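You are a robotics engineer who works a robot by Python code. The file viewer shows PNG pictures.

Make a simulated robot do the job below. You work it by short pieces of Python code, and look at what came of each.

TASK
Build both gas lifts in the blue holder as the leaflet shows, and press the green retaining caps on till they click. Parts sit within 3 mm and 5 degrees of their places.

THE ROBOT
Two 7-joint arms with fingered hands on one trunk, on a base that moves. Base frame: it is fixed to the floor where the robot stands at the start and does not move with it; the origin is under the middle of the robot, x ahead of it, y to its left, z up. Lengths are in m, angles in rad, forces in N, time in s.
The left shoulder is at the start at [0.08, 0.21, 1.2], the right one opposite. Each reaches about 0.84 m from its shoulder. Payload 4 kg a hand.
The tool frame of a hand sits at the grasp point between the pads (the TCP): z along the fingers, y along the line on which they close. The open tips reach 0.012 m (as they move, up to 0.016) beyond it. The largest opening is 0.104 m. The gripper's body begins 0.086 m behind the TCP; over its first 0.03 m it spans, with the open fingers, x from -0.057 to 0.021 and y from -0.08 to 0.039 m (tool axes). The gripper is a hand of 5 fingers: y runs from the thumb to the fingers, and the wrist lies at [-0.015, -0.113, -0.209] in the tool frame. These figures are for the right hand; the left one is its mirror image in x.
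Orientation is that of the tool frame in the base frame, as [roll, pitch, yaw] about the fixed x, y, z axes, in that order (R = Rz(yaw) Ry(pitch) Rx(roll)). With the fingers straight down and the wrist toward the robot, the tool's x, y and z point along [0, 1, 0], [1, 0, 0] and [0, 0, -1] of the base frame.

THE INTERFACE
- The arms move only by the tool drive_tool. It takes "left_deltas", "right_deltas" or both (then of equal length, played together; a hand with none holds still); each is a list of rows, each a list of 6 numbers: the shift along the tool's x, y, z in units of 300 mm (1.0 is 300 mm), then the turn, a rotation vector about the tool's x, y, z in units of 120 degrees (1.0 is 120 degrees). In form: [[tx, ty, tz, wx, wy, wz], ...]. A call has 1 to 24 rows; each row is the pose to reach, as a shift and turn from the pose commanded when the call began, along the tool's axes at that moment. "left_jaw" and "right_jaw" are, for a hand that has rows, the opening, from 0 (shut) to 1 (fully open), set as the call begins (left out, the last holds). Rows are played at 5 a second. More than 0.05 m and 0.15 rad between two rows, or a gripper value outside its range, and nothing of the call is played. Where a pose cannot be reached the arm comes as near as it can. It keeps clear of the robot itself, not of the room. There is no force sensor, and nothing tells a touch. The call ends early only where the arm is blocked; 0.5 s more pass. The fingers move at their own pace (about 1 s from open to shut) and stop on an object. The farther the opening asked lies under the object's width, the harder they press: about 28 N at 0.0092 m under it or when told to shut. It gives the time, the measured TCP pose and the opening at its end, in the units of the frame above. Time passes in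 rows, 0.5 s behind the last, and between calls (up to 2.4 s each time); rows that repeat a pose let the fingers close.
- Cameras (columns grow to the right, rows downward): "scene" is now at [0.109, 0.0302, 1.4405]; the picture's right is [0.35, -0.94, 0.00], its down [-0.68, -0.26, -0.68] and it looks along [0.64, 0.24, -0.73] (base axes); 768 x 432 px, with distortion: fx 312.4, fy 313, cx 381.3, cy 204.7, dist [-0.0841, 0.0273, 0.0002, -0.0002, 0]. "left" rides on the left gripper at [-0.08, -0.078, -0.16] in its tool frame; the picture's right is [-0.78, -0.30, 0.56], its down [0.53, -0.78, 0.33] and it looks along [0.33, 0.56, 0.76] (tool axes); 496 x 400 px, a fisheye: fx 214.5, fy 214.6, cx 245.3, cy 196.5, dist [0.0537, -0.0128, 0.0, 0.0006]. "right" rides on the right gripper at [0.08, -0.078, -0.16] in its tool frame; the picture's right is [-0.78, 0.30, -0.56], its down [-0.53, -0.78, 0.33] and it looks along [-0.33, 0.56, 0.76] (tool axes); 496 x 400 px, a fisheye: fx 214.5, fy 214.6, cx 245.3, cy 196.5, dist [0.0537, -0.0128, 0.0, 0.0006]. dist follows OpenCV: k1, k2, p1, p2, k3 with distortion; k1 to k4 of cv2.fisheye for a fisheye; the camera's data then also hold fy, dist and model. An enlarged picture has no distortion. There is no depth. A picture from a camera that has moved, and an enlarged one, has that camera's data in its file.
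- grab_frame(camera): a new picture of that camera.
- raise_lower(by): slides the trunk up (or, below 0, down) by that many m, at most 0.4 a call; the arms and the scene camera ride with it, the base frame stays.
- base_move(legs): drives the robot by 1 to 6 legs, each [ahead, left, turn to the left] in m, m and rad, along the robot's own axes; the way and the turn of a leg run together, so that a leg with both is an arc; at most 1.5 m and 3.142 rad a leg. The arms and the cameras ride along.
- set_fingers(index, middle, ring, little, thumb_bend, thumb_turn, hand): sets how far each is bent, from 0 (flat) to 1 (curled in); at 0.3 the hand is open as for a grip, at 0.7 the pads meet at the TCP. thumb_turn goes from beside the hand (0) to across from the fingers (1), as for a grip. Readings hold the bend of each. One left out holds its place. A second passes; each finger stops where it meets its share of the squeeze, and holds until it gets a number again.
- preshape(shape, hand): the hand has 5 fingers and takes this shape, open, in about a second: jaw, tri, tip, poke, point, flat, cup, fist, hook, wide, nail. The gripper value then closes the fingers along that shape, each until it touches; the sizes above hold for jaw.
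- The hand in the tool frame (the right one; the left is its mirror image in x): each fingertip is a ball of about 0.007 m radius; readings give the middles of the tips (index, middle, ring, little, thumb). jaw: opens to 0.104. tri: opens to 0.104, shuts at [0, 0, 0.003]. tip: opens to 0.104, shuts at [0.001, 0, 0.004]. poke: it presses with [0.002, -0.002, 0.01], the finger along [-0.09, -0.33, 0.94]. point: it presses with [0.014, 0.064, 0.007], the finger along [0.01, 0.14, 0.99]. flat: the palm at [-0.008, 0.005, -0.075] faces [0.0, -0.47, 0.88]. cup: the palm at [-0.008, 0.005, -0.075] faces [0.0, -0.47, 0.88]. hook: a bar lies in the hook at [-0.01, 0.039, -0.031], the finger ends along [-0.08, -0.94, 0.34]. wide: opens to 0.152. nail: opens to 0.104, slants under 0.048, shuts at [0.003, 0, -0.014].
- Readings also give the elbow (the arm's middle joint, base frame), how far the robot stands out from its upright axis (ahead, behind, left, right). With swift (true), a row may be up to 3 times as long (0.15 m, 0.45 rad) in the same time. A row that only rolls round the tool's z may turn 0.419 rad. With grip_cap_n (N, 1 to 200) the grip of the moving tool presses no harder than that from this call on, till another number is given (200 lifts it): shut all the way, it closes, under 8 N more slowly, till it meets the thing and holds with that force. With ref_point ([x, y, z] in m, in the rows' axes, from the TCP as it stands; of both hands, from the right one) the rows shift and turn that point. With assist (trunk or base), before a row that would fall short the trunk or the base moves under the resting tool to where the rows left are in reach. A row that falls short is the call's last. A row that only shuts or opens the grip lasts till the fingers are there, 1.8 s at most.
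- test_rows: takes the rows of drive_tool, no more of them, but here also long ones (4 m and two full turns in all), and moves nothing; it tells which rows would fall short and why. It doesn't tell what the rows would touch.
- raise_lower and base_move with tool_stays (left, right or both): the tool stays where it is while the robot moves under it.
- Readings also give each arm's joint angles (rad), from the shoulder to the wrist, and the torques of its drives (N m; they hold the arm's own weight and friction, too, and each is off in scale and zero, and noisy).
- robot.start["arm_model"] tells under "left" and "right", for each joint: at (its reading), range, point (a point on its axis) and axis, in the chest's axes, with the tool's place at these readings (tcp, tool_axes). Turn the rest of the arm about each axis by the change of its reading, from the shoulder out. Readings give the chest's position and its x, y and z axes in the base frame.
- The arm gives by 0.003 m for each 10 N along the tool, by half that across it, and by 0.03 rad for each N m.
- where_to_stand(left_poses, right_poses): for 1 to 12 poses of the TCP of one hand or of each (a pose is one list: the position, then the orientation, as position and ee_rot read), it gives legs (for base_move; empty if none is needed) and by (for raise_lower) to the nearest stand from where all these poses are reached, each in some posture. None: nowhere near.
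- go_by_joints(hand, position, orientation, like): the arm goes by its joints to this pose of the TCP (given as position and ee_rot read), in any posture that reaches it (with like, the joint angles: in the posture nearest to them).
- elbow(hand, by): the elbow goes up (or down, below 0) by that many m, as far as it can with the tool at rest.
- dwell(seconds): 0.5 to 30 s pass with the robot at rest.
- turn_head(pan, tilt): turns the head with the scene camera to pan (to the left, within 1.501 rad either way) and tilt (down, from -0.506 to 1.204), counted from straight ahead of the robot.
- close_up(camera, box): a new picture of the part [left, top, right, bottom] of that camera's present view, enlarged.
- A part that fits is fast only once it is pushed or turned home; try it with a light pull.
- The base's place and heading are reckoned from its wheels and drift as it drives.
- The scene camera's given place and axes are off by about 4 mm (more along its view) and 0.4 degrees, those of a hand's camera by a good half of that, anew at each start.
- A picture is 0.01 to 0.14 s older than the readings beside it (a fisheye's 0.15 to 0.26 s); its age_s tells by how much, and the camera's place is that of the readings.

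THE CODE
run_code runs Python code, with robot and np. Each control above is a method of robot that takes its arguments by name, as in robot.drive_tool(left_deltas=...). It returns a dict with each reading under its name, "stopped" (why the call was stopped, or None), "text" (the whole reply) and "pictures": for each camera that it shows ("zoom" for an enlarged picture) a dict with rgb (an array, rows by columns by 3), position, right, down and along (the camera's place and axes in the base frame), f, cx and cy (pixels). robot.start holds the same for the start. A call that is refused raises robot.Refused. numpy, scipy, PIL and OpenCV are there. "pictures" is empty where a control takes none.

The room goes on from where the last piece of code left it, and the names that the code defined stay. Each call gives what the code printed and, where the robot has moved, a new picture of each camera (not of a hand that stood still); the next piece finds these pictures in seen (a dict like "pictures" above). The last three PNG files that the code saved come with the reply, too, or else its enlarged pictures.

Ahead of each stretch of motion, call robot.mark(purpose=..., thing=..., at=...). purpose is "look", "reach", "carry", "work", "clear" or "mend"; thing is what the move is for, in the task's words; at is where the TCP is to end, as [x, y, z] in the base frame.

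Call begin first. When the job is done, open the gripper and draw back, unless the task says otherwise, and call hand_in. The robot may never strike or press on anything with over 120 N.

Request:
begin()

```text
The code runs in /workdir/runs/start0.
clock: 0.0
left_position: [0.3626, 0.4646, 1.0913]
left_ee_rot: [-3.138, 0.001, 1.57]
left_grip_width: 0.1036
left_shape: jaw
left_bend: [0.3, 0.3, 0.3, 0.3, 0.3, 0.97]
left_fingertips: [[-0.0062, 0.0575, 0.0029], [0.0116, 0.0584, 0.0044], [0.0278, 0.061, 0.0002], [0.043, 0.0571, -0.0186], [0.0002, -0.0592, 0.002]]
left_joint angles: [1.393, 1.035, -0.457, 1.841, 1.114, -2.012, -0.145]
left_joint torques: [0.61, 11.11, 2.48, 1.03, 0.23, 0.86, -0.02]
left_elbow: [0.1155, 0.4571, 1.0297]
right_position: [0.542, -0.329, 1.131]
right_ee_rot: [-3.141, 0.002, 1.57]
right_grip_width: 0.1034
right_shape: jaw
right_bend: [0.3, 0.3, 0.3, 0.3, 0.3, 0.97]
right_fingertips: [[0.0064, 0.0581, 0.0034], [-0.0114, 0.059, 0.0048], [-0.0276, 0.0591, 0.0], [-0.0429, 0.0565, -0.0185], [-0.0006, -0.059, 0.0016]]
right_joint angles: [-0.422, 1.758, 1.239, 1.566, -1.168, -1.623, -1.089]
right_joint torques: [0.33, 15.36, -6.6, -0.21, 0.7, 0.64, 0.02]
right_elbow: [0.3431, -0.07, 1.2495]
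trunk travel left (down, up): [-0.575, 0.265]
robot x, y, heading: [-0.0013, 0.003, -0.002]
stands out: [0.618, 0.27, 0.528, 0.391]
chest position: [0.0026, 0.0017, 1.1999]
chest axes: [[1.0, 0.0, -0.0024], [0.0, 1.0, -0.0011], [0.0024, 0.0011, 1.0]]
head pan, tilt: [0.361, 0.813]
at 0 s; pictures: scene, right, left
```

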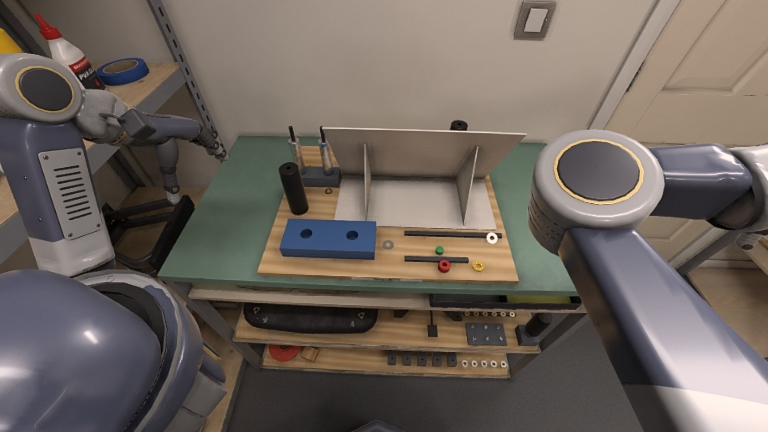

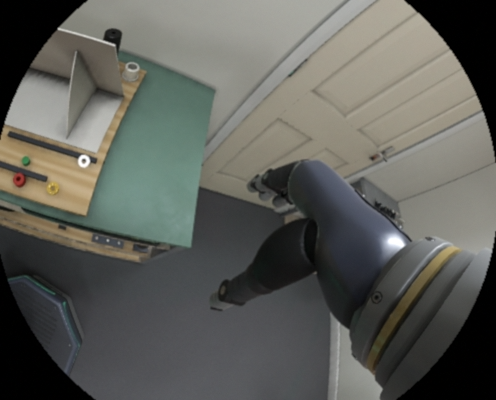

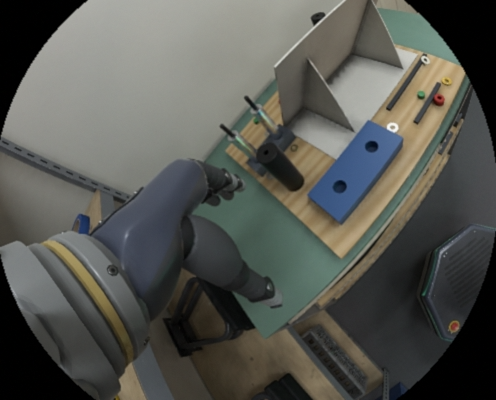

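```python
print(robot.start.keys())
print(robot.start["arm_model"])
for k,v in robot.start['pictures'].items():
    print(k,{a:(b if a!='rgb' else b.shape) for a,b in v.items()})
r=robot.close_up(camera="scene",box=[250,110,400,290])
print({a:(b if a!='rgb' else b.shape) for a,b in r['pictures']['zoom'].items()})
r=robot.close_up(camera="scene",box=[370,200,530,290])
r=robot.close_up(camera="scene",box=[310,110,540,240])
```

```text
dict_keys(['stopped', 'text', 'clock', 'left_position', 'left_ee_rot', 'left_grip_width', 'left_shape', 'left_bend', 'left_fingertips', 'left_joint angles', 'left_joint torques', 'left_elbow', 'right_position', 'right_ee_rot', 'right_grip_width', 'right_shape', 'right_bend', 'right_fingertips', 'right_joint angles', 'right_joint torques', 'right_elbow', 'trunk travel left (down, up)', 'robot x, y, heading', 'stands out', 'chest position', 'chest axes', 'head pan, tilt', 'pictures', 'arm_model'])
{'left': {'at': [1.3919, 1.03533, -0.45763, 1.8415, 1.11335, -2.01271, -0.14573], 'range': [[-1.8675, 1.8675], [-1.15192, 2.16421], [-2.56563, 2.56563], [0.03491, 2.56563], [-2.86234, 2.86234], [-2.00713, 2.00713], [-3.00197, 3.00197]], 'point': [[0.077, 0.2086, 0.0705], [0.0772, 0.2087, 0.0005], [0.091, 0.2849, -0.0453], [0.1131, 0.4553, -0.1676], [0.151, 0.4496, -0.0774], [0.2437, 0.4763, 0.1024], [0.286, 0.4763, 0.0466]], 'axis': [[-0.0024, -0.0011, 1.0], [0.9841, -0.1779, 0.0021], [-0.1542, -0.8469, 0.5089], [0.8436, -0.381, -0.3784], [-0.4544, -0.131, -0.8811], [0.1158, -0.9894, 0.0873], [-0.6041, -0.0004, 0.7969]], 'slides': [False, False, False, False, False, False, False], 'tcp': [0.3578, 0.4614, -0.1065], 'tool_axes': [[-0.0002, 1.0, 0.0003], [1.0, 0.0002, 0.0029], [0.0029, 0.0003, -1.0]]}, 'right': {'at': [-0.4222, 1.7579, 1.23988, 1.56504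, -1.1671, -1.62298, -1.08943], 'range': [[-1.8675, 1.8675], [-1.15192, 2.16421], [-2.56563, 2.56563], [0.03491, 2.56563], [-2.86234, 2.86234], [-2.00713, 2.00713], [-3.00197, 3.00197]], 'point': [[0.077, -0.2114, 0.07], [0.0772, -0.2113, 0.0], [0.1578, -0.1751, 0.017], [0.3393, -0.0728, 0.0502], [0.3537, -0.166, 0.0772], [0.4224, -0.3466, 0.1426], [0.4648, -0.3466, 0.0868]], 'axis': [[0.0024, 0.0011, -1.0], [0.4097, -0.9122, 0.0], [0.8959, 0.4024, 0.1885], [0.2958, -0.2234, -0.9288], [0.3367, -0.8855, 0.3202], [-0.7059, -0.4624, -0.5366], [0.6048, 0.001, -0.7964]], 'slides': [False, False, False, False, False, False, False], 'tcp': [0.5367, -0.3314, -0.0662], 'tool_axes': [[-0.0001, 1.0, 0.0011], [1.0, 0.0001, 0.0037], [0.0037, 0.0011, -1.0]]}}
scene {'position': array([0.109 , 0.0302, 1.4405]), 'right': array([ 3.539e-01, -9.353e-01,  2.000e-04]), 'down': array([-0.6816, -0.2581, -0.6847]), 'along': array([ 0.6404,  0.2422, -0.7288]), 'f': 312.4, 'cx': 381.3, 'cy': 204.7, 'fy': 313.0, 'dist': array([-0.0841,  0.0273,  0.0002, -0.0002,  0.    ]), 'model': 'radial', 'age_s': 0.047, 'rgb': (432, 768, 3)}
right {'position': array([ 0.463 , -0.2471,  1.2911]), 'right': array([ 0.295 , -0.7769,  0.5562]), 'down': array([-0.7783, -0.5331, -0.3319]), 'along': array([ 0.5543, -0.335 , -0.7619]), 'f': 214.5, 'cx': 245.3, 'cy': 196.5, 'fy': 214.6, 'dist': array([ 0.0537, -0.0128,  0.    ,  0.0006]), 'model': 'fisheye', 'age_s': 0.175, 'rgb': (400, 496, 3)}
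left {'position': array([0.2855, 0.3832, 1.25  ]), 'right': array([-0.2987, -0.7766, -0.5546]), 'down': array([-0.777 ,  0.5353, -0.3311]), 'along': array([ 0.5541,  0.3321, -0.7634]), 'f': 214.5, 'cx': 245.3, 'cy': 196.5, 'fy': 214.6, 'dist': array([ 0.0537, -0.0128,  0.    ,  0.0006]), 'model': 'fisheye', 'age_s': 0.207, 'rgb': (400, 496, 3)}
{'position': array([0.109 , 0.0302, 1.4405]), 'right': array([ 3.539e-01, -9.353e-01,  2.000e-04]), 'down': array([-0.6816, -0.2581, -0.6847]), 'along': array([ 0.6404,  0.2422, -0.7288]), 'f': 740.9, 'cx': 520.6, 'cy': 229.0, 'age_s': 0.047, 'rgb': (435, 768, 3)}
at 0 s; pictures: 002_zoom.png, 003_zoom.png, 004_zoom.png
```

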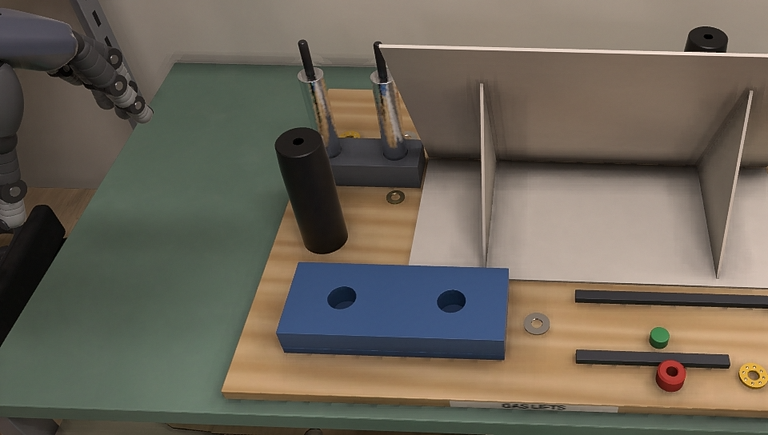

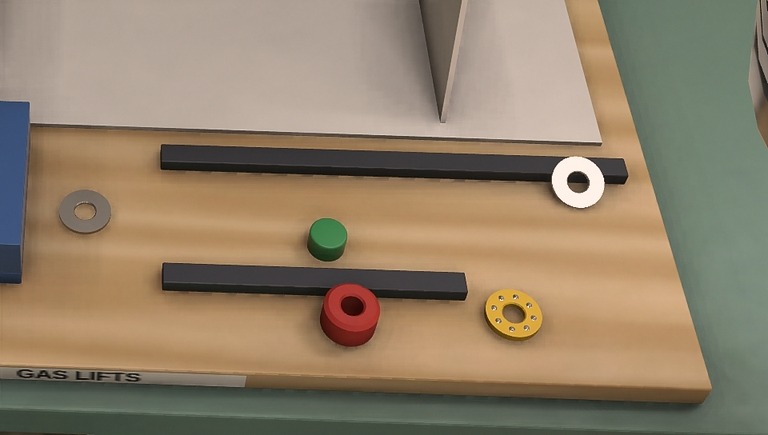

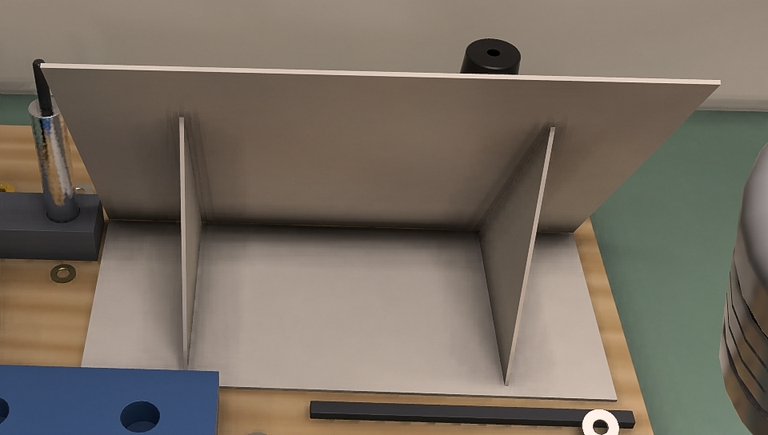

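```python
r=robot.close_up(camera="left",box=[210,60,370,220])
r=robot.close_up(camera="left",box=[270,0,470,160])
r=robot.close_up(camera="right",box=[10,10,170,170])
```

```text
at 0 s; pictures: 005_zoom.png, 006_zoom.png, 007_zoom.png
```

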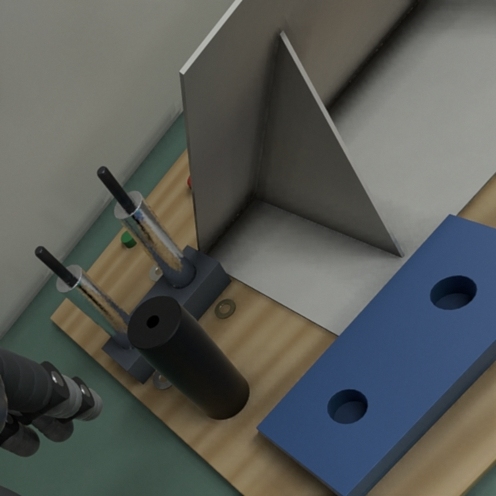

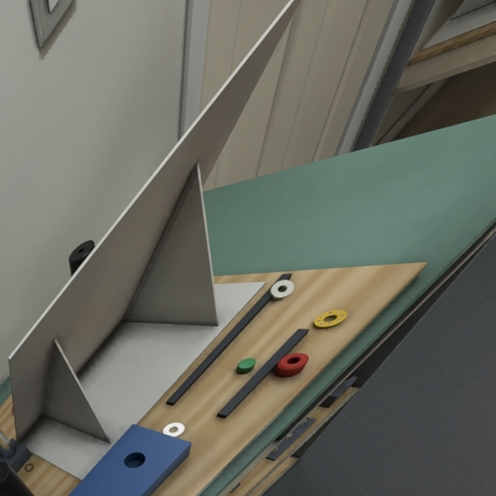

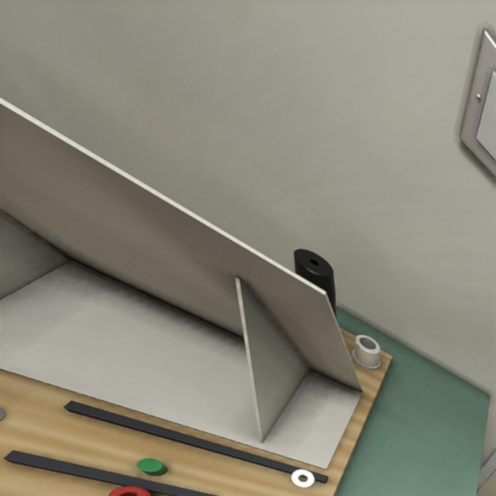

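```python
import cv2, numpy as np
from PIL import Image
from scipy.spatial.transform import Rotation as Ro
np.set_printoptions(precision=4,suppress=True,linewidth=160)
def ray(p,u,v):
    fy=p.get('fy',p['f'])
    K=np.array([[p['f'],0,p['cx']],[0,fy,p['cy']],[0,0,1.]])
    m=p.get('model')
    pt=np.array([[[u,v]]],float)
    if m=='fisheye':
        xd=(u-p['cx'])/p['f']; yd=(v-p['cy'])/fy
        td=np.hypot(xd,yd); k=p['dist']; t=td
        for i in range(20):
            f=t*(1+k[0]*t**2+k[1]*t**4+k[2]*t**6+k[3]*t**8)-td
            df=1+3*k[0]*t**2+5*k[1]*t**4+7*k[2]*t**6+9*k[3]*t**8
            t-=f/df
        c=np.array([np.sin(t)*xd/max(td,1e-9),np.sin(t)*yd/max(td,1e-9),np.cos(t)])
    elif m=='radial':
        x=cv2.undistortPointsIter(pt,K,np.array(p['dist'],float),None,None,(3,50,1e-9))[0,0]
        c=np.array([x[0],x[1],1])
    else:
        c=np.array([(u-p['cx'])/p['f'],(v-p['cy'])/fy,1])
    d=c[0]*p['right']+c[1]*p['down']+c[2]*p['along']
    return np.array(p['position']),d/np.linalg.norm(d)
def proj(p,X):
    X=np.atleast_2d(np.array(X,float))-p['position']
    c=np.stack([X@p['right'],X@p['down'],X@p['along']],1)
    fy=p.get('fy',p['f']); m=p.get('model')
    if m=='fisheye':
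        r=np.hypot(c[:,0],c[:,1]); t=np.arctan2(r,c[:,2]);k=p['dist']
        td=t*(1+k[0]*t**2+k[1]*t**4+k[2]*t**6+k[3]*t**8)
        x=c[:,0]/np.maximum(r,1e-12)*td;y=c[:,1]/np.maximum(r,1e-12)*td
    else:
        x=c[:,0]/c[:,2];y=c[:,1]/c[:,2]
        if m=='radial':
            k1,k2,p1,p2,k3=p['dist'];r2=x*x+y*y
            s=1+k1*r2+k2*r2**2+k3*r2**3
            x,y=x*s+2*p1*x*y+p2*(r2+2*x*x),y*s+p1*(r2+2*y*y)+2*p2*x*y
    return np.stack([p['f']*x+p['cx'],fy*y+p['cy']],1)
def tri(*obs):
    A=np.zeros((3,3));b=np.zeros(3);rs=[]
    for p,u,v in obs:
        o,d=ray(p,u,v);M=np.eye(3)-np.outer(d,d);A+=M;b+=M@o;rs.append((o,M))
    X=np.linalg.solve(A,b)
    return X,np.array([np.linalg.norm(M@(X-o)) for o,M in rs])
def onz(p,u,v,z):
    o,d=ray(p,u,v);return o+d*(z-o[2])/d[2]
def zoom(cam,box):
    return robot.close_up(camera=cam,box=[int(b) for b in box])['pictures']['zoom']
S0=robot.start['pictures']
zs1=zoom("scene",[250,110,400,290]); zs2=zoom("scene",[370,200,530,290]); zs3=zoom("scene",[310,110,540,240])
zl1=zoom("left",[210,60,370,220]); zl2=zoom("left",[270,0,470,160]); zr1=zoom("right",[10,10,170,170])
print('holeL',tri((zs1,341.5,297.5),(zl1,347.5,406)))
print('holeR',tri((zs1,451,300.5),(zl1,453,292),(zl2,134.5,460)))
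print('tube top',tri((zs1,298,141.5),(zl1,153,321)))
print('rod1',tri((zs1,303,42),(zl1,39,250)))
print('rod2',tri((zs1,378,44),(zl1,102,170)))
print('screen TL',tri((zs1,381,45),(zl1,182,72)))
print('screen TR',tri((zs3,720,82),(zr1,326,293)))
print('white washer',tri((zs2,578,182),(zr1,303,478),(zl2,282,289)))
print('tube2',tri((zs3,493,52),(zr1,314,262),(zl2,83,248)))
print('small washer',tri((zs1,395.5,197),(zl1,225,308)))
print('washer',tri((zs2,85,211),(zl2,174,429)))
print('yellow',tri((zs2,514,313),(zl2,331,318)))
print('board FR',tri((zs2,711,389),(zl2,427,263)))
print('board FL',tri((zs1,222,392),(S0['left'],341,258)))
```

```text
holeL (array([0.4683, 0.3596, 0.8535]), array([0.0045, 0.0045]))
holeR (array([0.5035, 0.257 , 0.8495]), array([0.0068, 0.0032, 0.0035]))
tube top (array([0.5591, 0.4392, 0.9588]), array([0.005, 0.005]))
rod1 (array([0.6659, 0.4892, 0.9964]), array([0.0056, 0.0056]))
rod2 (array([0.6897, 0.4119, 0.9973]), array([0.0056, 0.0056]))
screen TL (array([0.5853, 0.3405, 1.0756]), array([0.0054, 0.0054]))
screen TR (array([ 0.7085, -0.0592,  1.084 ]), array([0.0021, 0.0021]))
white washer (array([ 0.6371, -0.0599,  0.8201]), array([0.0067, 0.0015, 0.0056]))
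tube2 (array([0.8885, 0.0935, 0.9593]), array([0.0071, 0.001 , 0.0075]))
small washer (array([0.6458, 0.3956, 0.8165]), array([0.0057, 0.0057]))
washer (array([0.5328, 0.175 , 0.8159]), array([0.0048, 0.0048]))
yellow (array([ 0.55  , -0.0434,  0.8143]), array([0.0054, 0.0054]))
board FR (array([ 0.5458, -0.1388,  0.8072]), array([0.0055, 0.0055]))
board FL (array([0.3516, 0.4282, 0.8198]), array([0.0031, 0.0031]))
at 0 s; pictures: 011_zoom.png, 012_zoom.png, 013_zoom.png
```

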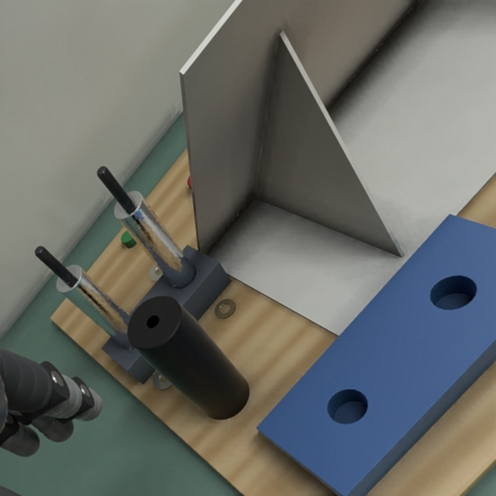

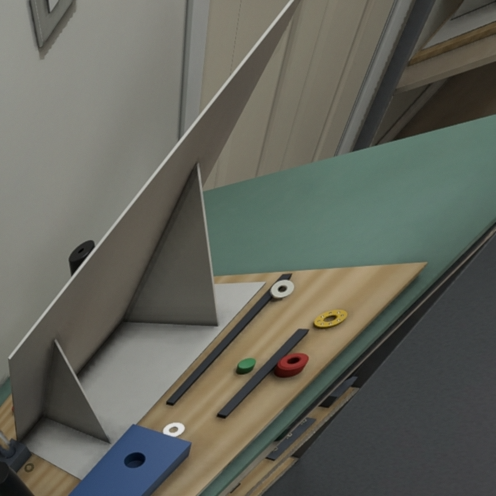

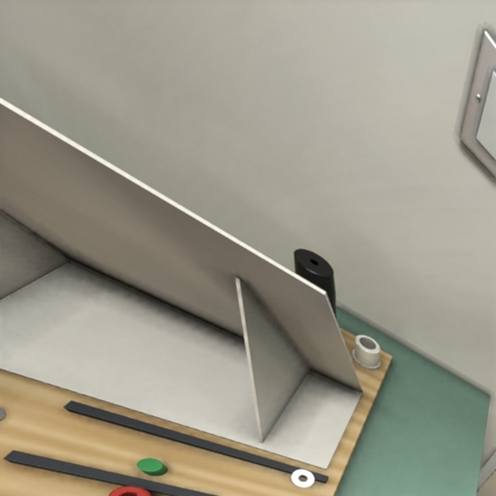

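```python
z=0.815
for n,p,u,v in [('FL',zs1,222,392),('FR',zs2,711,389),('BL',zs1,330,89),('BL_l',zl1,51,318),('BR_r',zr1,392,356),('screen base L',zs3,106,220),('screen base R',zs3,576,233),('foot FR',zs3,616,399),('foot FL',zs1,409,264),('screen base R r',zr1,362,392),('screen base L l',zl1,198,255),('white bush',zr1,367,360),('green2',zl1,128,242),('red2',zl1,192,183),('w',zl1,157,273),('w',zl1,162,380)]:
    print(n,onz(p,u,v,z))
for n,u,v in [('tFL',158,277),('tBL',238,135),('tFR',580,292),('tBR',545,143)]:
    print(n,onz(S0['scene'],u,v,0.80))
print(onz(S0['right'],215,90,0.80),onz(S0['right'],191,247,0.80),onz(S0['left'],265,337,0.80))
Image.fromarray(S0['scene']['rgb']).resize((1536,864),Image.LANCZOS).save('a.png')
Image.fromarray(S0['left']['rgb']).resize((1240,1000),Image.LANCZOS).save('b.png')
Image.fromarray(S0['right']['rgb']).resize((1240,1000),Image.LANCZOS).save('c.png')
```

```text
FL [0.3564 0.4301 0.815 ]
FR [ 0.5469 -0.1381  0.815 ]
BL [0.8166 0.5849 0.815 ]
BL_l [0.7939 0.5798 0.815 ]
BR_r [0.9945 0.0168 0.815 ]
screen base L [0.7319 0.3937 0.815 ]
screen base R [ 0.8677 -0.0154  0.815 ]
foot FR [ 0.6822 -0.0718  0.815 ]
foot FL [0.565 0.335 0.815]
screen base R r [ 0.8547 -0.0071  0.815 ]
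screen base L l [0.7222 0.3889 0.815 ]
white bush [0.9353 0.0358 0.815 ]
green2 [0.8129 0.4475 0.815 ]
red2 [0.8215 0.3498 0.815 ]
w [0.7393 0.4363 0.815 ]
w [0.6107 0.4867 0.815 ]
tFL [0.2614 0.6587 0.8   ]
tBL [0.8127 0.856  0.8   ]
tFR [ 0.5767 -0.2808  0.8   ]
tBR [ 1.16   -0.1959  0.8   ]
[ 1.144  -0.1956  0.8   ] [ 0.6058 -0.3769  0.8   ] [0.2604 0.6573 0.8   ]
at 0 s; pictures: a.png, b.png, c.png
```

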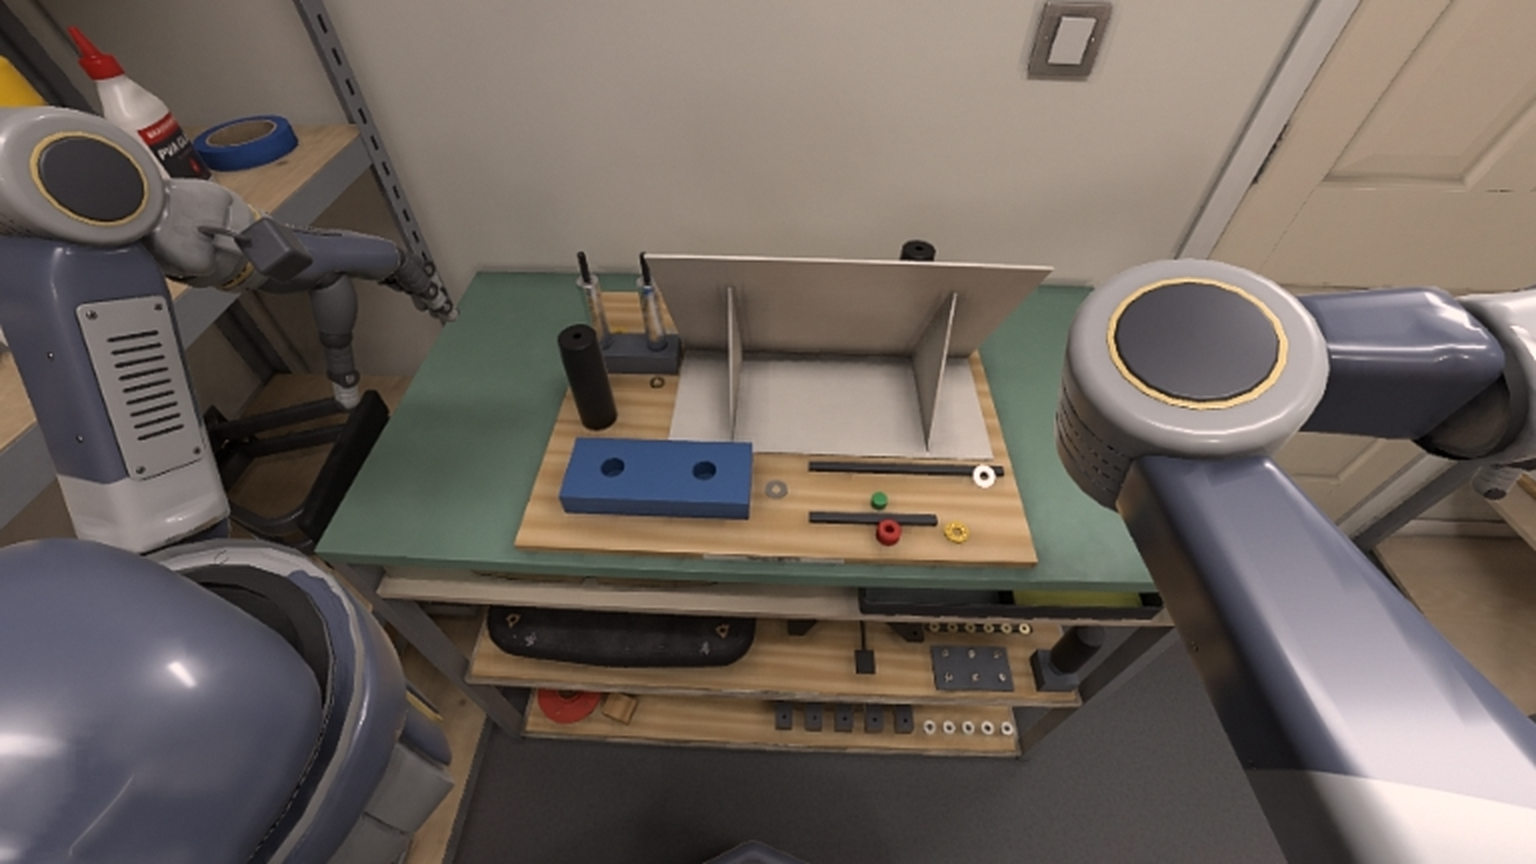

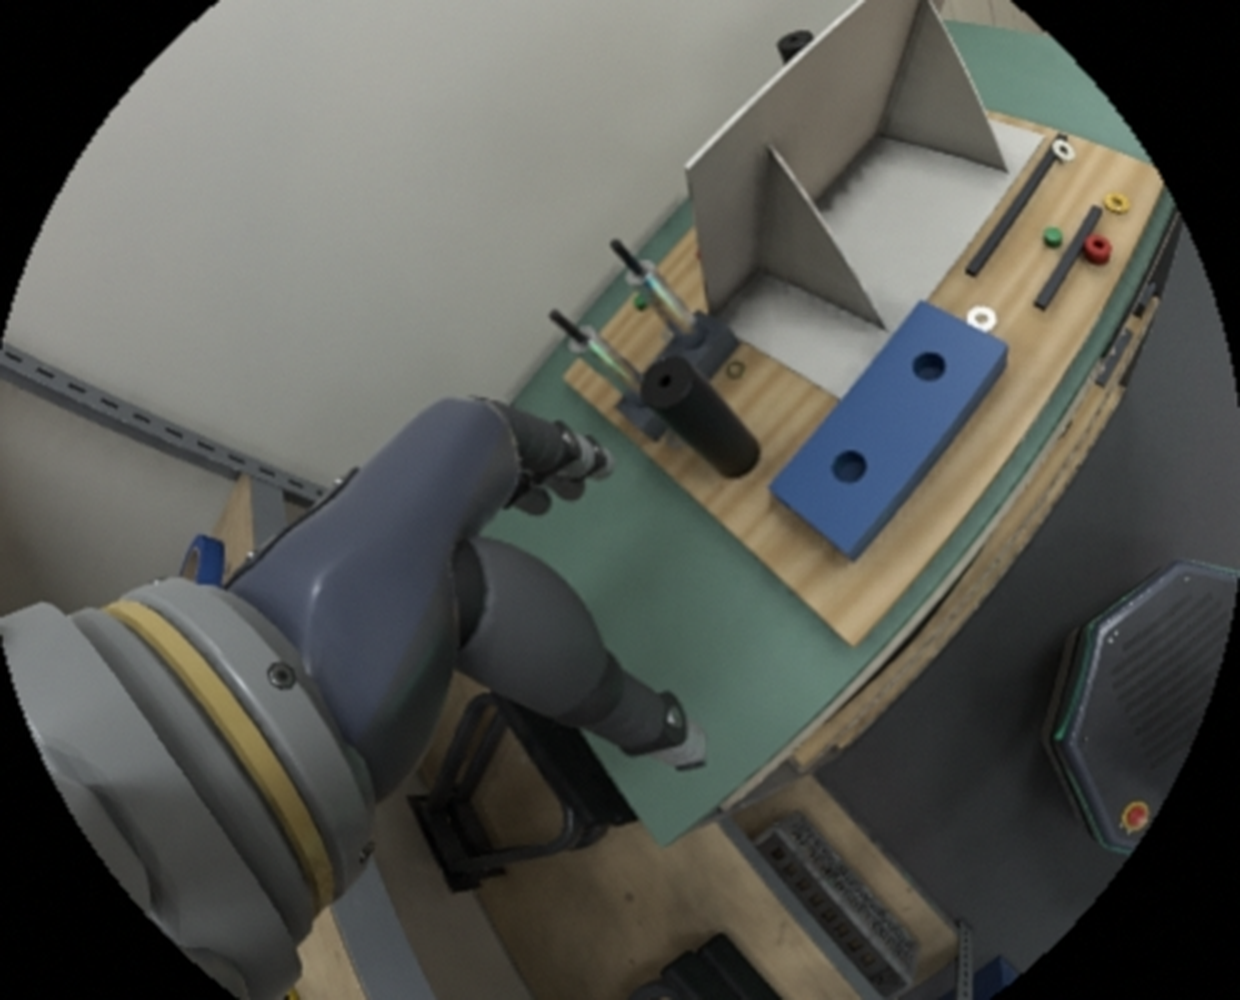

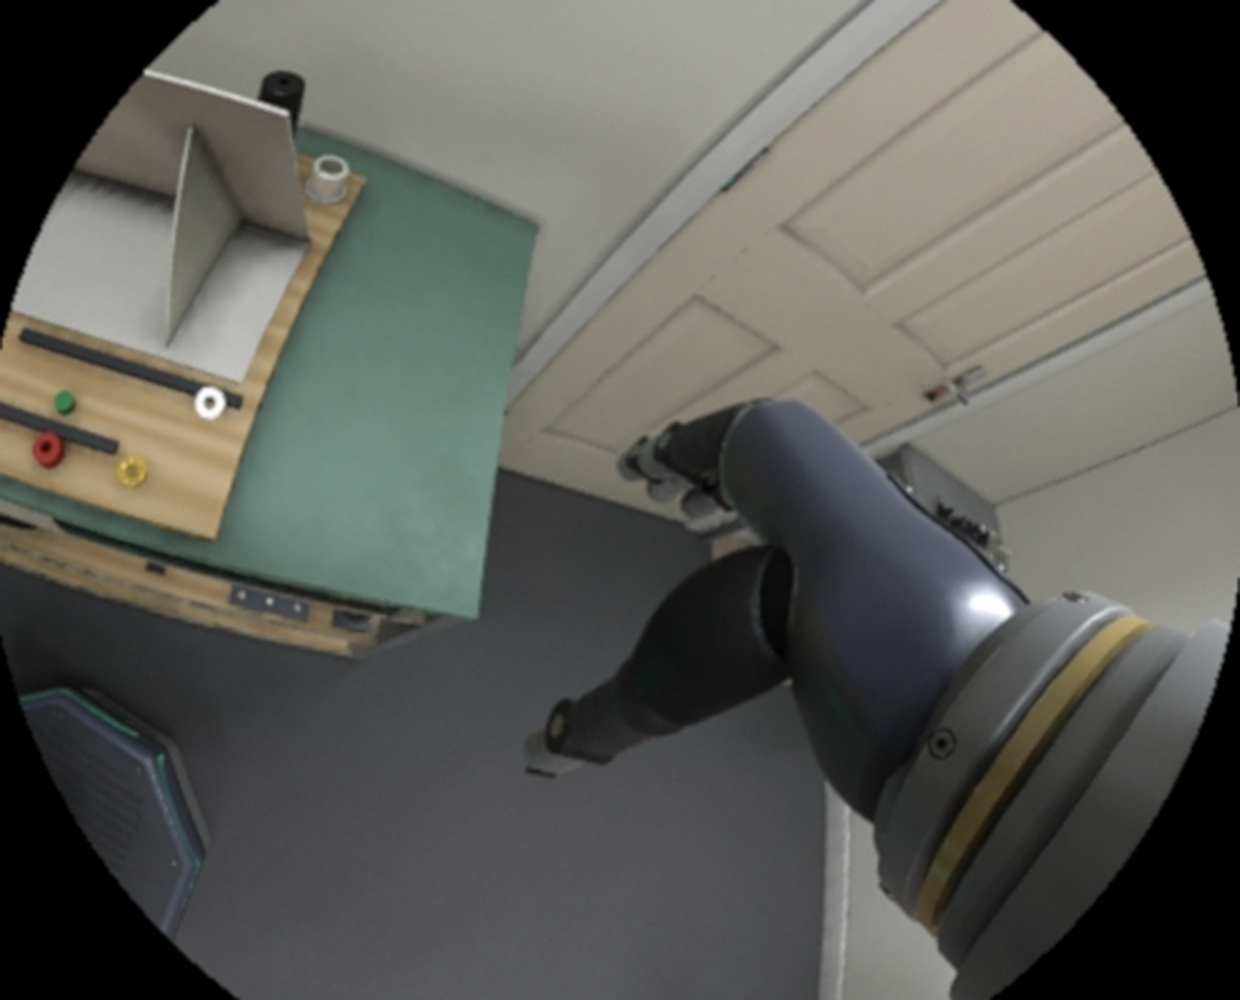

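```python
TH=0.3235
def uv(X):
    X=np.array(X,float);c,s=np.cos(TH),np.sin(TH)
    return np.array([c*X[0]+s*X[1],-s*X[0]+c*X[1],X[2]])
def xy(U):
    c,s=np.cos(TH),np.sin(TH)
    return np.array([c*U[0]-s*U[1],s*U[0]+c*U[1],U[2]])
sc,lf,rt=S0['scene'],S0['left'],S0['right']
X,e=tri((sc,179,62.5),(lf,97,190));print('shelf corner',uv(X),e)
print('shelf edge',uv(onz(sc,87,150,X[2])),uv(onz(sc,0,228,X[2])))
for zz in (0.15,0.2,0.25,0.3):
    print(zz,'base',onz(lf,422,295,zz),onz(lf,432,250,zz),onz(lf,470,226,zz),onz(rt,28,276,zz),onz(rt,66,297,zz),onz(rt,82,342,zz),onz(sc,378,420,zz))
for zz in (0.1,0.2,0.3,0.4,0.5,0.6,0.7):
    print(zz,uv(onz(sc,262,368,zz)),uv(onz(sc,510,377,zz)),uv(onz(sc,236,341,zz)),uv(onz(sc,538,352,zz)),uv(onz(sc,190,297,zz)))
r=robot.close_up(camera="scene",box=[180,270,600,400])
```

```text
shelf corner [1.0311 0.6468 1.0702] [0.0028 0.0028]
shelf edge [0.5935 0.6275 1.0702] [0.3856 0.6208 1.0702]
0.15 base [0.1003 0.2413 0.15  ] [0.2514 0.1021 0.15  ] [ 0.2319 -0.1248  0.15  ] [0.2387 0.1162 0.15  ] [ 0.2584 -0.0938  0.15  ] [ 0.0988 -0.2462  0.15  ] [0.2687 0.1026 0.15  ]
0.2 base [0.1087 0.2477 0.2   ] [0.253  0.1148 0.2   ] [ 0.2344 -0.1017  0.2   ] [0.2486 0.1003 0.2   ] [ 0.2673 -0.1005  0.2   ] [ 0.1148 -0.2462  0.2   ] [0.2625 0.0998 0.2   ]
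0.25 base [0.1171 0.2542 0.25  ] [0.2545 0.1276 0.25  ] [ 0.2368 -0.0786  0.25  ] [0.2584 0.0843 0.25  ] [ 0.2763 -0.1072  0.25  ] [ 0.1307 -0.2463  0.25  ] [0.2563 0.097  0.25  ]
0.3 base [0.1255 0.2606 0.3   ] [0.2561 0.1404 0.3   ] [ 0.2392 -0.0555  0.3   ] [0.2682 0.0684 0.3   ] [ 0.2853 -0.1139  0.3   ] [ 0.1467 -0.2463  0.3   ] [0.2501 0.0942 0.3   ]
0.1 [0.4509 0.4885 0.1   ] [ 0.454  -0.5053  0.1   ] [0.5509 0.6315 0.1   ] [ 0.5528 -0.6462  0.1   ] [0.7382 0.9247 0.1   ]
0.2 [0.4257 0.4516 0.2   ] [ 0.4286 -0.468   0.2   ] [0.5183 0.584  0.2   ] [ 0.5199 -0.5984  0.2   ] [0.6916 0.8552 0.2   ]
0.3 [0.4005 0.4147 0.3   ] [ 0.4032 -0.4308  0.3   ] [0.4856 0.5364 0.3   ] [ 0.4871 -0.5507  0.3   ] [0.645  0.7858 0.3   ]
0.4 [0.3753 0.3778 0.4   ] [ 0.3777 -0.3935  0.4   ] [0.4529 0.4888 0.4   ] [ 0.4543 -0.5029  0.4   ] [0.5983 0.7164 0.4   ]
0.5 [0.3501 0.3409 0.5   ] [ 0.3523 -0.3563  0.5   ] [0.4202 0.4413 0.5   ] [ 0.4215 -0.4552  0.5   ] [0.5517 0.647  0.5   ]
0.6 [0.3249 0.3041 0.6   ] [ 0.3268 -0.319   0.6   ] [0.3876 0.3937 0.6   ] [ 0.3887 -0.4074  0.6   ] [0.505  0.5775 0.6   ]
0.7 [0.2996 0.2672 0.7   ] [ 0.3014 -0.2818  0.7   ] [0.3549 0.3462 0.7   ] [ 0.3559 -0.3596  0.7   ] [0.4584 0.5081 0.7   ]
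at 0 s; pictures: 014_zoom.png
```

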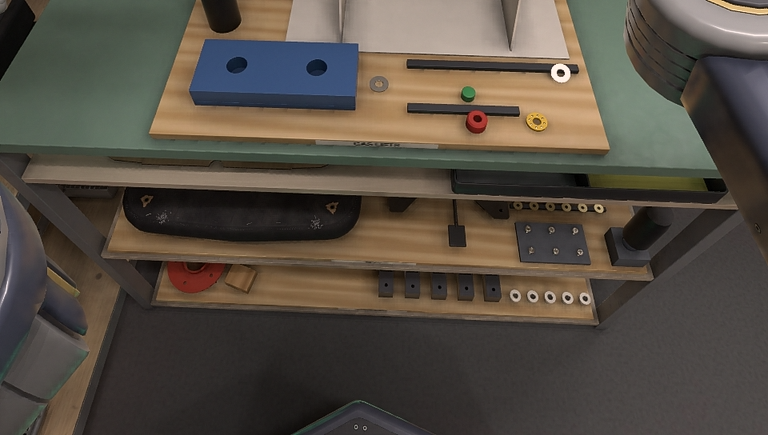

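```python
robot.mark(purpose="look",thing="parts behind the leaflet stand",at=[0.34,0.60,1.35])
r=robot.raise_lower(by=0.26)
print(r['text'][:200])
# arc: the way and the turn run together
r=robot.base_move(legs=[[0.145,0.022,0.3255]])
print(r['text'])
r=robot.turn_head(pan=0.0,tilt=1.0)
print(r['text'])
```

```text
clock: 3.7
left_position: [0.3635, 0.4645, 1.3502]
left_ee_rot: [-3.137, 0.003, 1.57]
left_grip_width: 0.1036
left_shape: jaw
left_bend: [0.3, 0.3, 0.3, 0.3, 0.3, 0.97]
left_fingertips: [[-0.0062, 0.0
clock: 5.8
left_position: [0.3382, 0.6033, 1.3499]
left_ee_rot: [-3.136, 0.002, 1.894]
left_grip_width: 0.1036
left_shape: jaw
left_bend: [0.3, 0.3, 0.3, 0.3, 0.3, 0.97]
left_fingertips: [[-0.0062, 0.0575, 0.0029], [0.0116, 0.0584, 0.0044], [0.0278, 0.061, 0.0002], [0.043, 0.0571, -0.0186], [0.0002, -0.0592, 0.002]]
left_joint angles: [1.393, 1.038, -0.457, 1.84, 1.117, -2.014, -0.145]
left_joint torques: [1.26, 11.13, 2.48, 1.37, 0.33, 0.78, 0.02]
left_elbow: [0.1049, 0.517, 1.2916]
right_position: [0.7601, -0.0913, 1.3912]
right_ee_rot: [-3.138, 0.003, 1.893]
right_grip_width: 0.1037
right_shape: jaw
right_bend: [0.3, 0.3, 0.3, 0.3, 0.3, 0.97]
right_fingertips: [[0.0064, 0.0581, 0.0034], [-0.0114, 0.059, 0.0048], [-0.0276, 0.0591, 0.0], [-0.0429, 0.0565, -0.0185], [-0.0006, -0.059, 0.0016]]
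right_joint angles: [-0.422, 1.758, 1.239, 1.566, -1.169, -1.623, -1.089]
right_joint torques: [0.62, 15.93, -7.19, -0.04, 0.63, 0.53, -0.04]
right_elbow: [0.4876, 0.085, 1.5089]
trunk travel left (down, up): [-0.835, 0.005]
robot x, y, heading: [0.1375, 0.0501, 0.328]
stands out: [0.62, 0.27, 0.529, 0.39]
chest position: [0.1441, 0.05, 1.46]
chest axes: [[0.9483, 0.3172, -0.0037], [-0.3172, 0.9483, -0.0019], [0.0029, 0.0029, 1.0]]
head pan, tilt: [0.361, 0.813]
clock: 7.1
left_position: [0.3386, 0.6019, 1.3499]
left_ee_rot: [-3.138, 0.002, 1.894]
left_grip_width: 0.1036
left_shape: jaw
left_bend: [0.3, 0.3, 0.3, 0.3, 0.3, 0.97]
left_fingertips: [[-0.0062, 0.0575, 0.0029], [0.0116, 0.0584, 0.0044], [0.0278, 0.061, 0.0002], [0.043, 0.0571, -0.0186], [0.0002, -0.0592, 0.002]]
left_joint angles: [1.393, 1.037, -0.459, 1.84, 1.115, -2.012, -0.145]
left_joint torques: [0.25, 11.45, 2.36, 1.08, 0.22, 0.89, -0.01]
left_elbow: [0.1049, 0.517, 1.2916]
right_position: [0.759, -0.0927, 1.3912]
right_ee_rot: [-3.139, 0.001, 1.893]
right_grip_width: 0.1037
right_shape: jaw
right_bend: [0.3, 0.3, 0.3, 0.3, 0.3, 0.97]
right_fingertips: [[0.0064, 0.0581, 0.0034], [-0.0114, 0.059, 0.0048], [-0.0276, 0.0591, 0.0], [-0.0429, 0.0565, -0.0185], [-0.0006, -0.059, 0.0016]]
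right_joint angles: [-0.424, 1.758, 1.239, 1.564, -1.168, -1.621, -1.087]
right_joint torques: [0.37, 15.03, -6.65, -0.52, 0.71, 0.66, 0.02]
right_elbow: [0.4876, 0.085, 1.5089]
trunk travel left (down, up): [-0.835, 0.005]
robot x, y, heading: [0.1374, 0.05, 0.328]
stands out: [0.619, 0.27, 0.528, 0.391]
chest position: [0.1428, 0.048, 1.4591]
chest axes: [[0.9484, 0.3172, -0.0024], [-0.3172, 0.9484, -0.0012], [0.0019, 0.0019, 1.0]]
head pan, tilt: [0.0, 1.0]
at 7 s; pictures: scene, right, left
```

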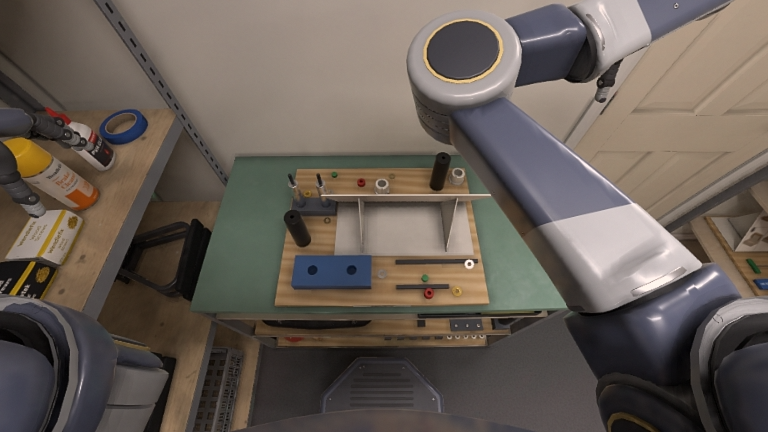

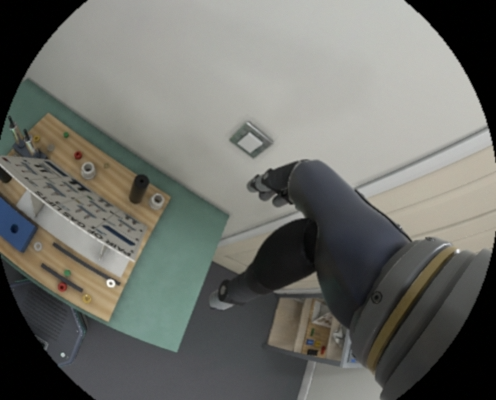

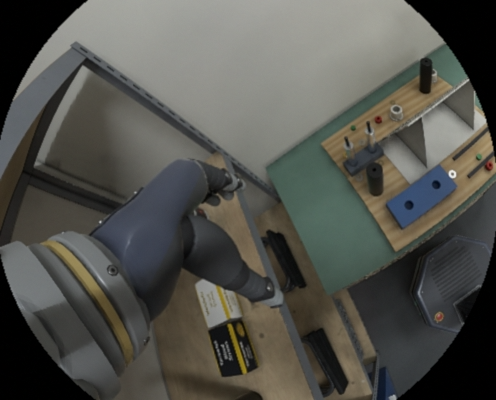

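```python
S1=dict(seen)
za=zoom("scene",[275,140,400,235]); zb=zoom("scene",[375,140,500,235])
Image.fromarray(za['rgb']).save('a.png');Image.fromarray(zb['rgb']).save('b.png')
zz=[zoom("right",b) for b in ([0,140,85,225],[40,160,125,245],[70,185,155,270])]
def rectify(pics,P0,ex,ey,W,H):
    gx,gy=np.meshgrid(np.arange(W)/W,np.arange(H)/H)
    X=P0[None]+gx.reshape(-1,1)*ex[None]+gy.reshape(-1,1)*ey[None]
    out=np.zeros((H,W,3),np.uint8);best=np.full((H,W),-1e9)
    for p in pics:
        q=proj(p,X).astype(np.float32);h,w=p['rgb'].shape[:2]
        m=np.minimum(np.minimum(q[:,0],w-1-q[:,0]),np.minimum(q[:,1],h-1-q[:,1])).reshape(H,W)
        im=cv2.remap(p['rgb'],q[:,0].reshape(H,W),q[:,1].reshape(H,W),cv2.INTER_CUBIC)
        s=(m>best)&(m>0);out[s]=im[s];best=np.maximum(best,m)
    return out
P0=xy([0.645,-0.31,1.105]);ex=xy([0,0.48,0]);ey=xy([0.185,0,-0.31])
Image.fromarray(rectify(zz,P0,ex,ey,1400,1050)).save('c.png')
```

```text
at 7 s; pictures: a.png, b.png, c.png
```

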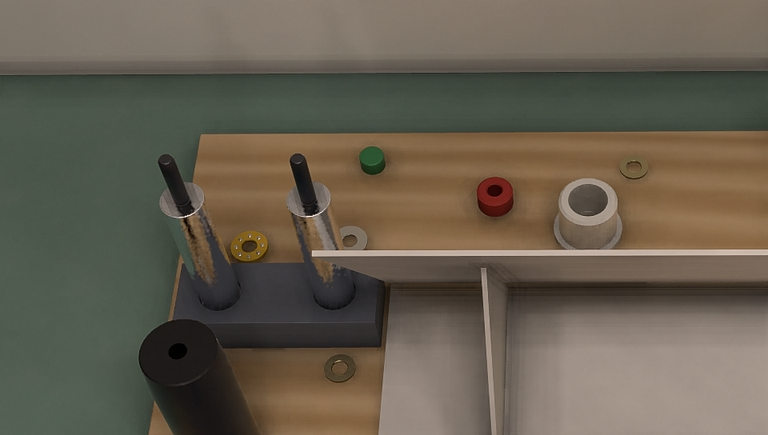

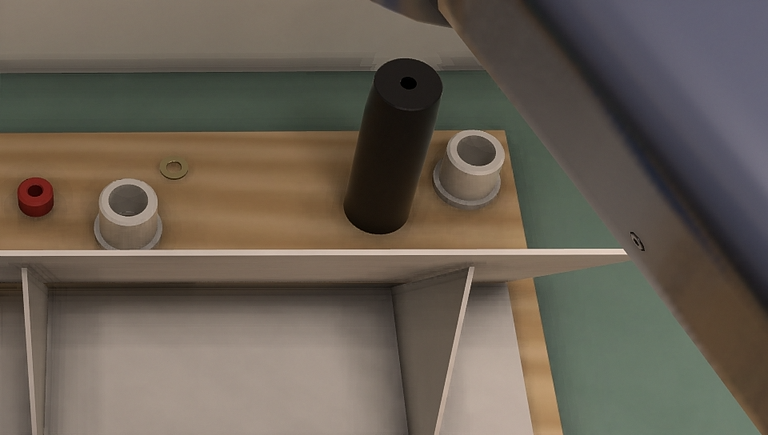

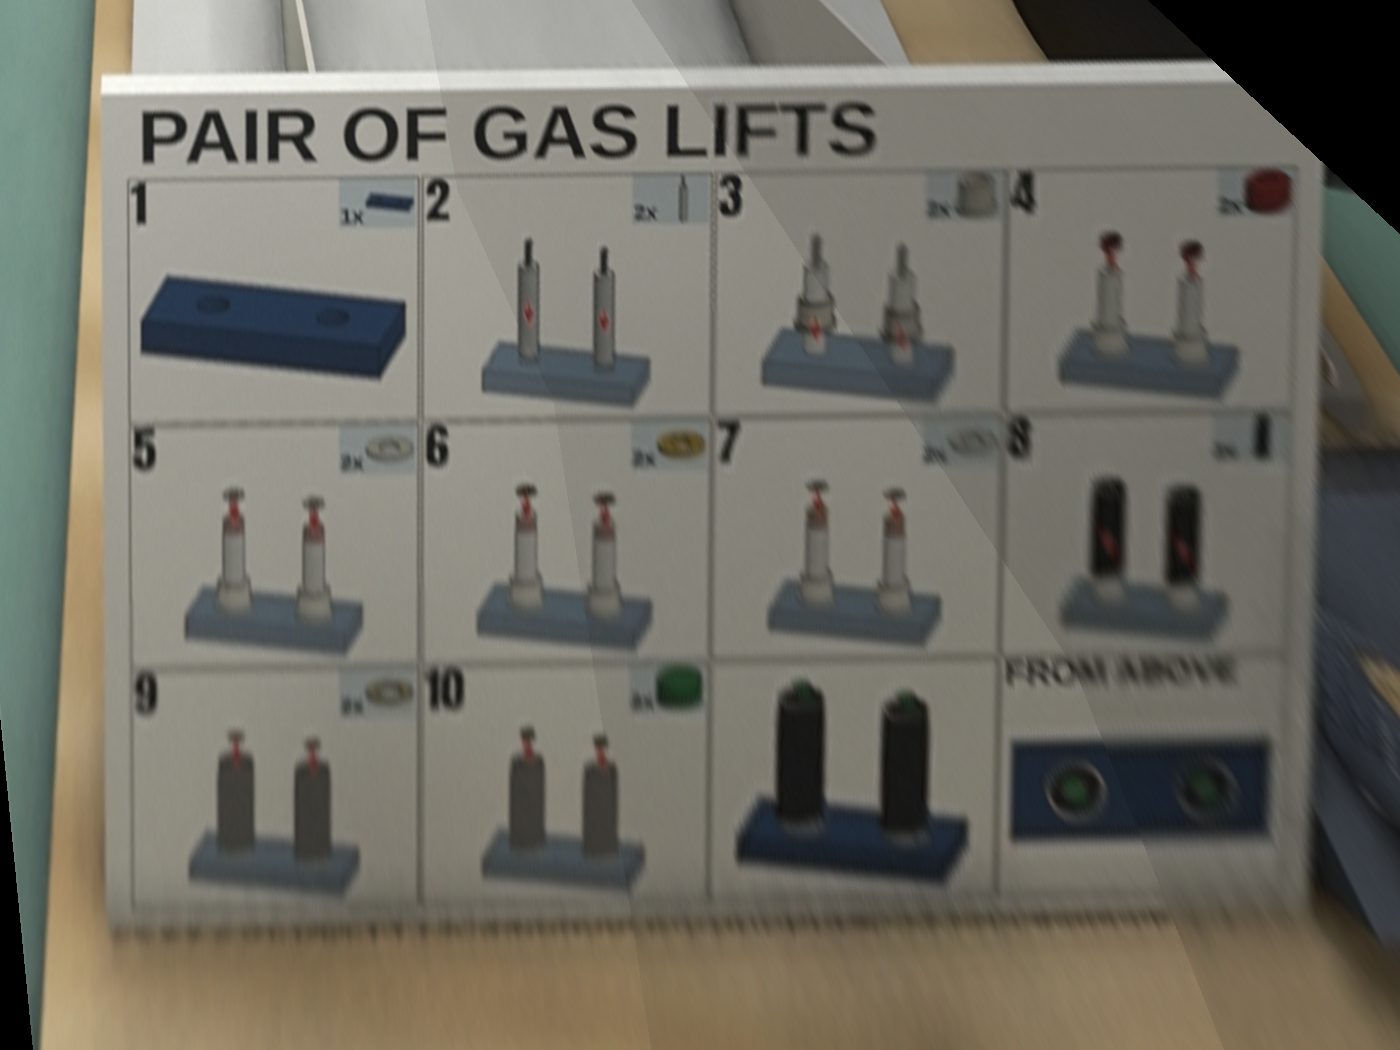

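```python
def zoomtiles(cam,centers,half=(64,36)):
    return [zoom(cam,[c[0]-half[0],c[1]-half[1],c[0]+half[0],c[1]+half[1]]) for c in centers]
Z1={}
Z1['sc']=zoomtiles('scene',[(335,195),(420,185),(335,265),(430,272),(335,230)])
Z1['rt']=zoomtiles('right',[(45,140),(95,165),(145,190),(42,230),(80,280)],(41,41))
Z1['lf']=zoomtiles('left',[(365,145),(410,100),(385,185),(425,195),(454,165)],(41,41))
def mosaic(pics,cols,name,scale=1):
    ims=[p['rgb'] if isinstance(p,dict) else p for p in pics]
    h=max(i.shape[0] for i in ims);w=max(i.shape[1] for i in ims)
    rows=(len(ims)+cols-1)//cols
    M=np.zeros((rows*h,cols*w,3),np.uint8)
    for k,i in enumerate(ims):
        M[(k//cols)*h:(k//cols)*h+i.shape[0],(k%cols)*w:(k%cols)*w+i.shape[1]]=i
    im=Image.fromarray(M)
    if scale!=1: im=im.resize((int(M.shape[1]*scale),int(M.shape[0]*scale)),Image.LANCZOS)
    im.save(name); print(name,'tile',w,h)
mosaic(Z1['sc'][:4],2,'a.png');mosaic(Z1['rt'],3,'b.png');mosaic(Z1['lf'],3,'c.png')
```

```text
a.png tile 768 435
b.png tile 496 496
c.png tile 496 496
at 7 s; pictures: a.png, b.png, c.png
```

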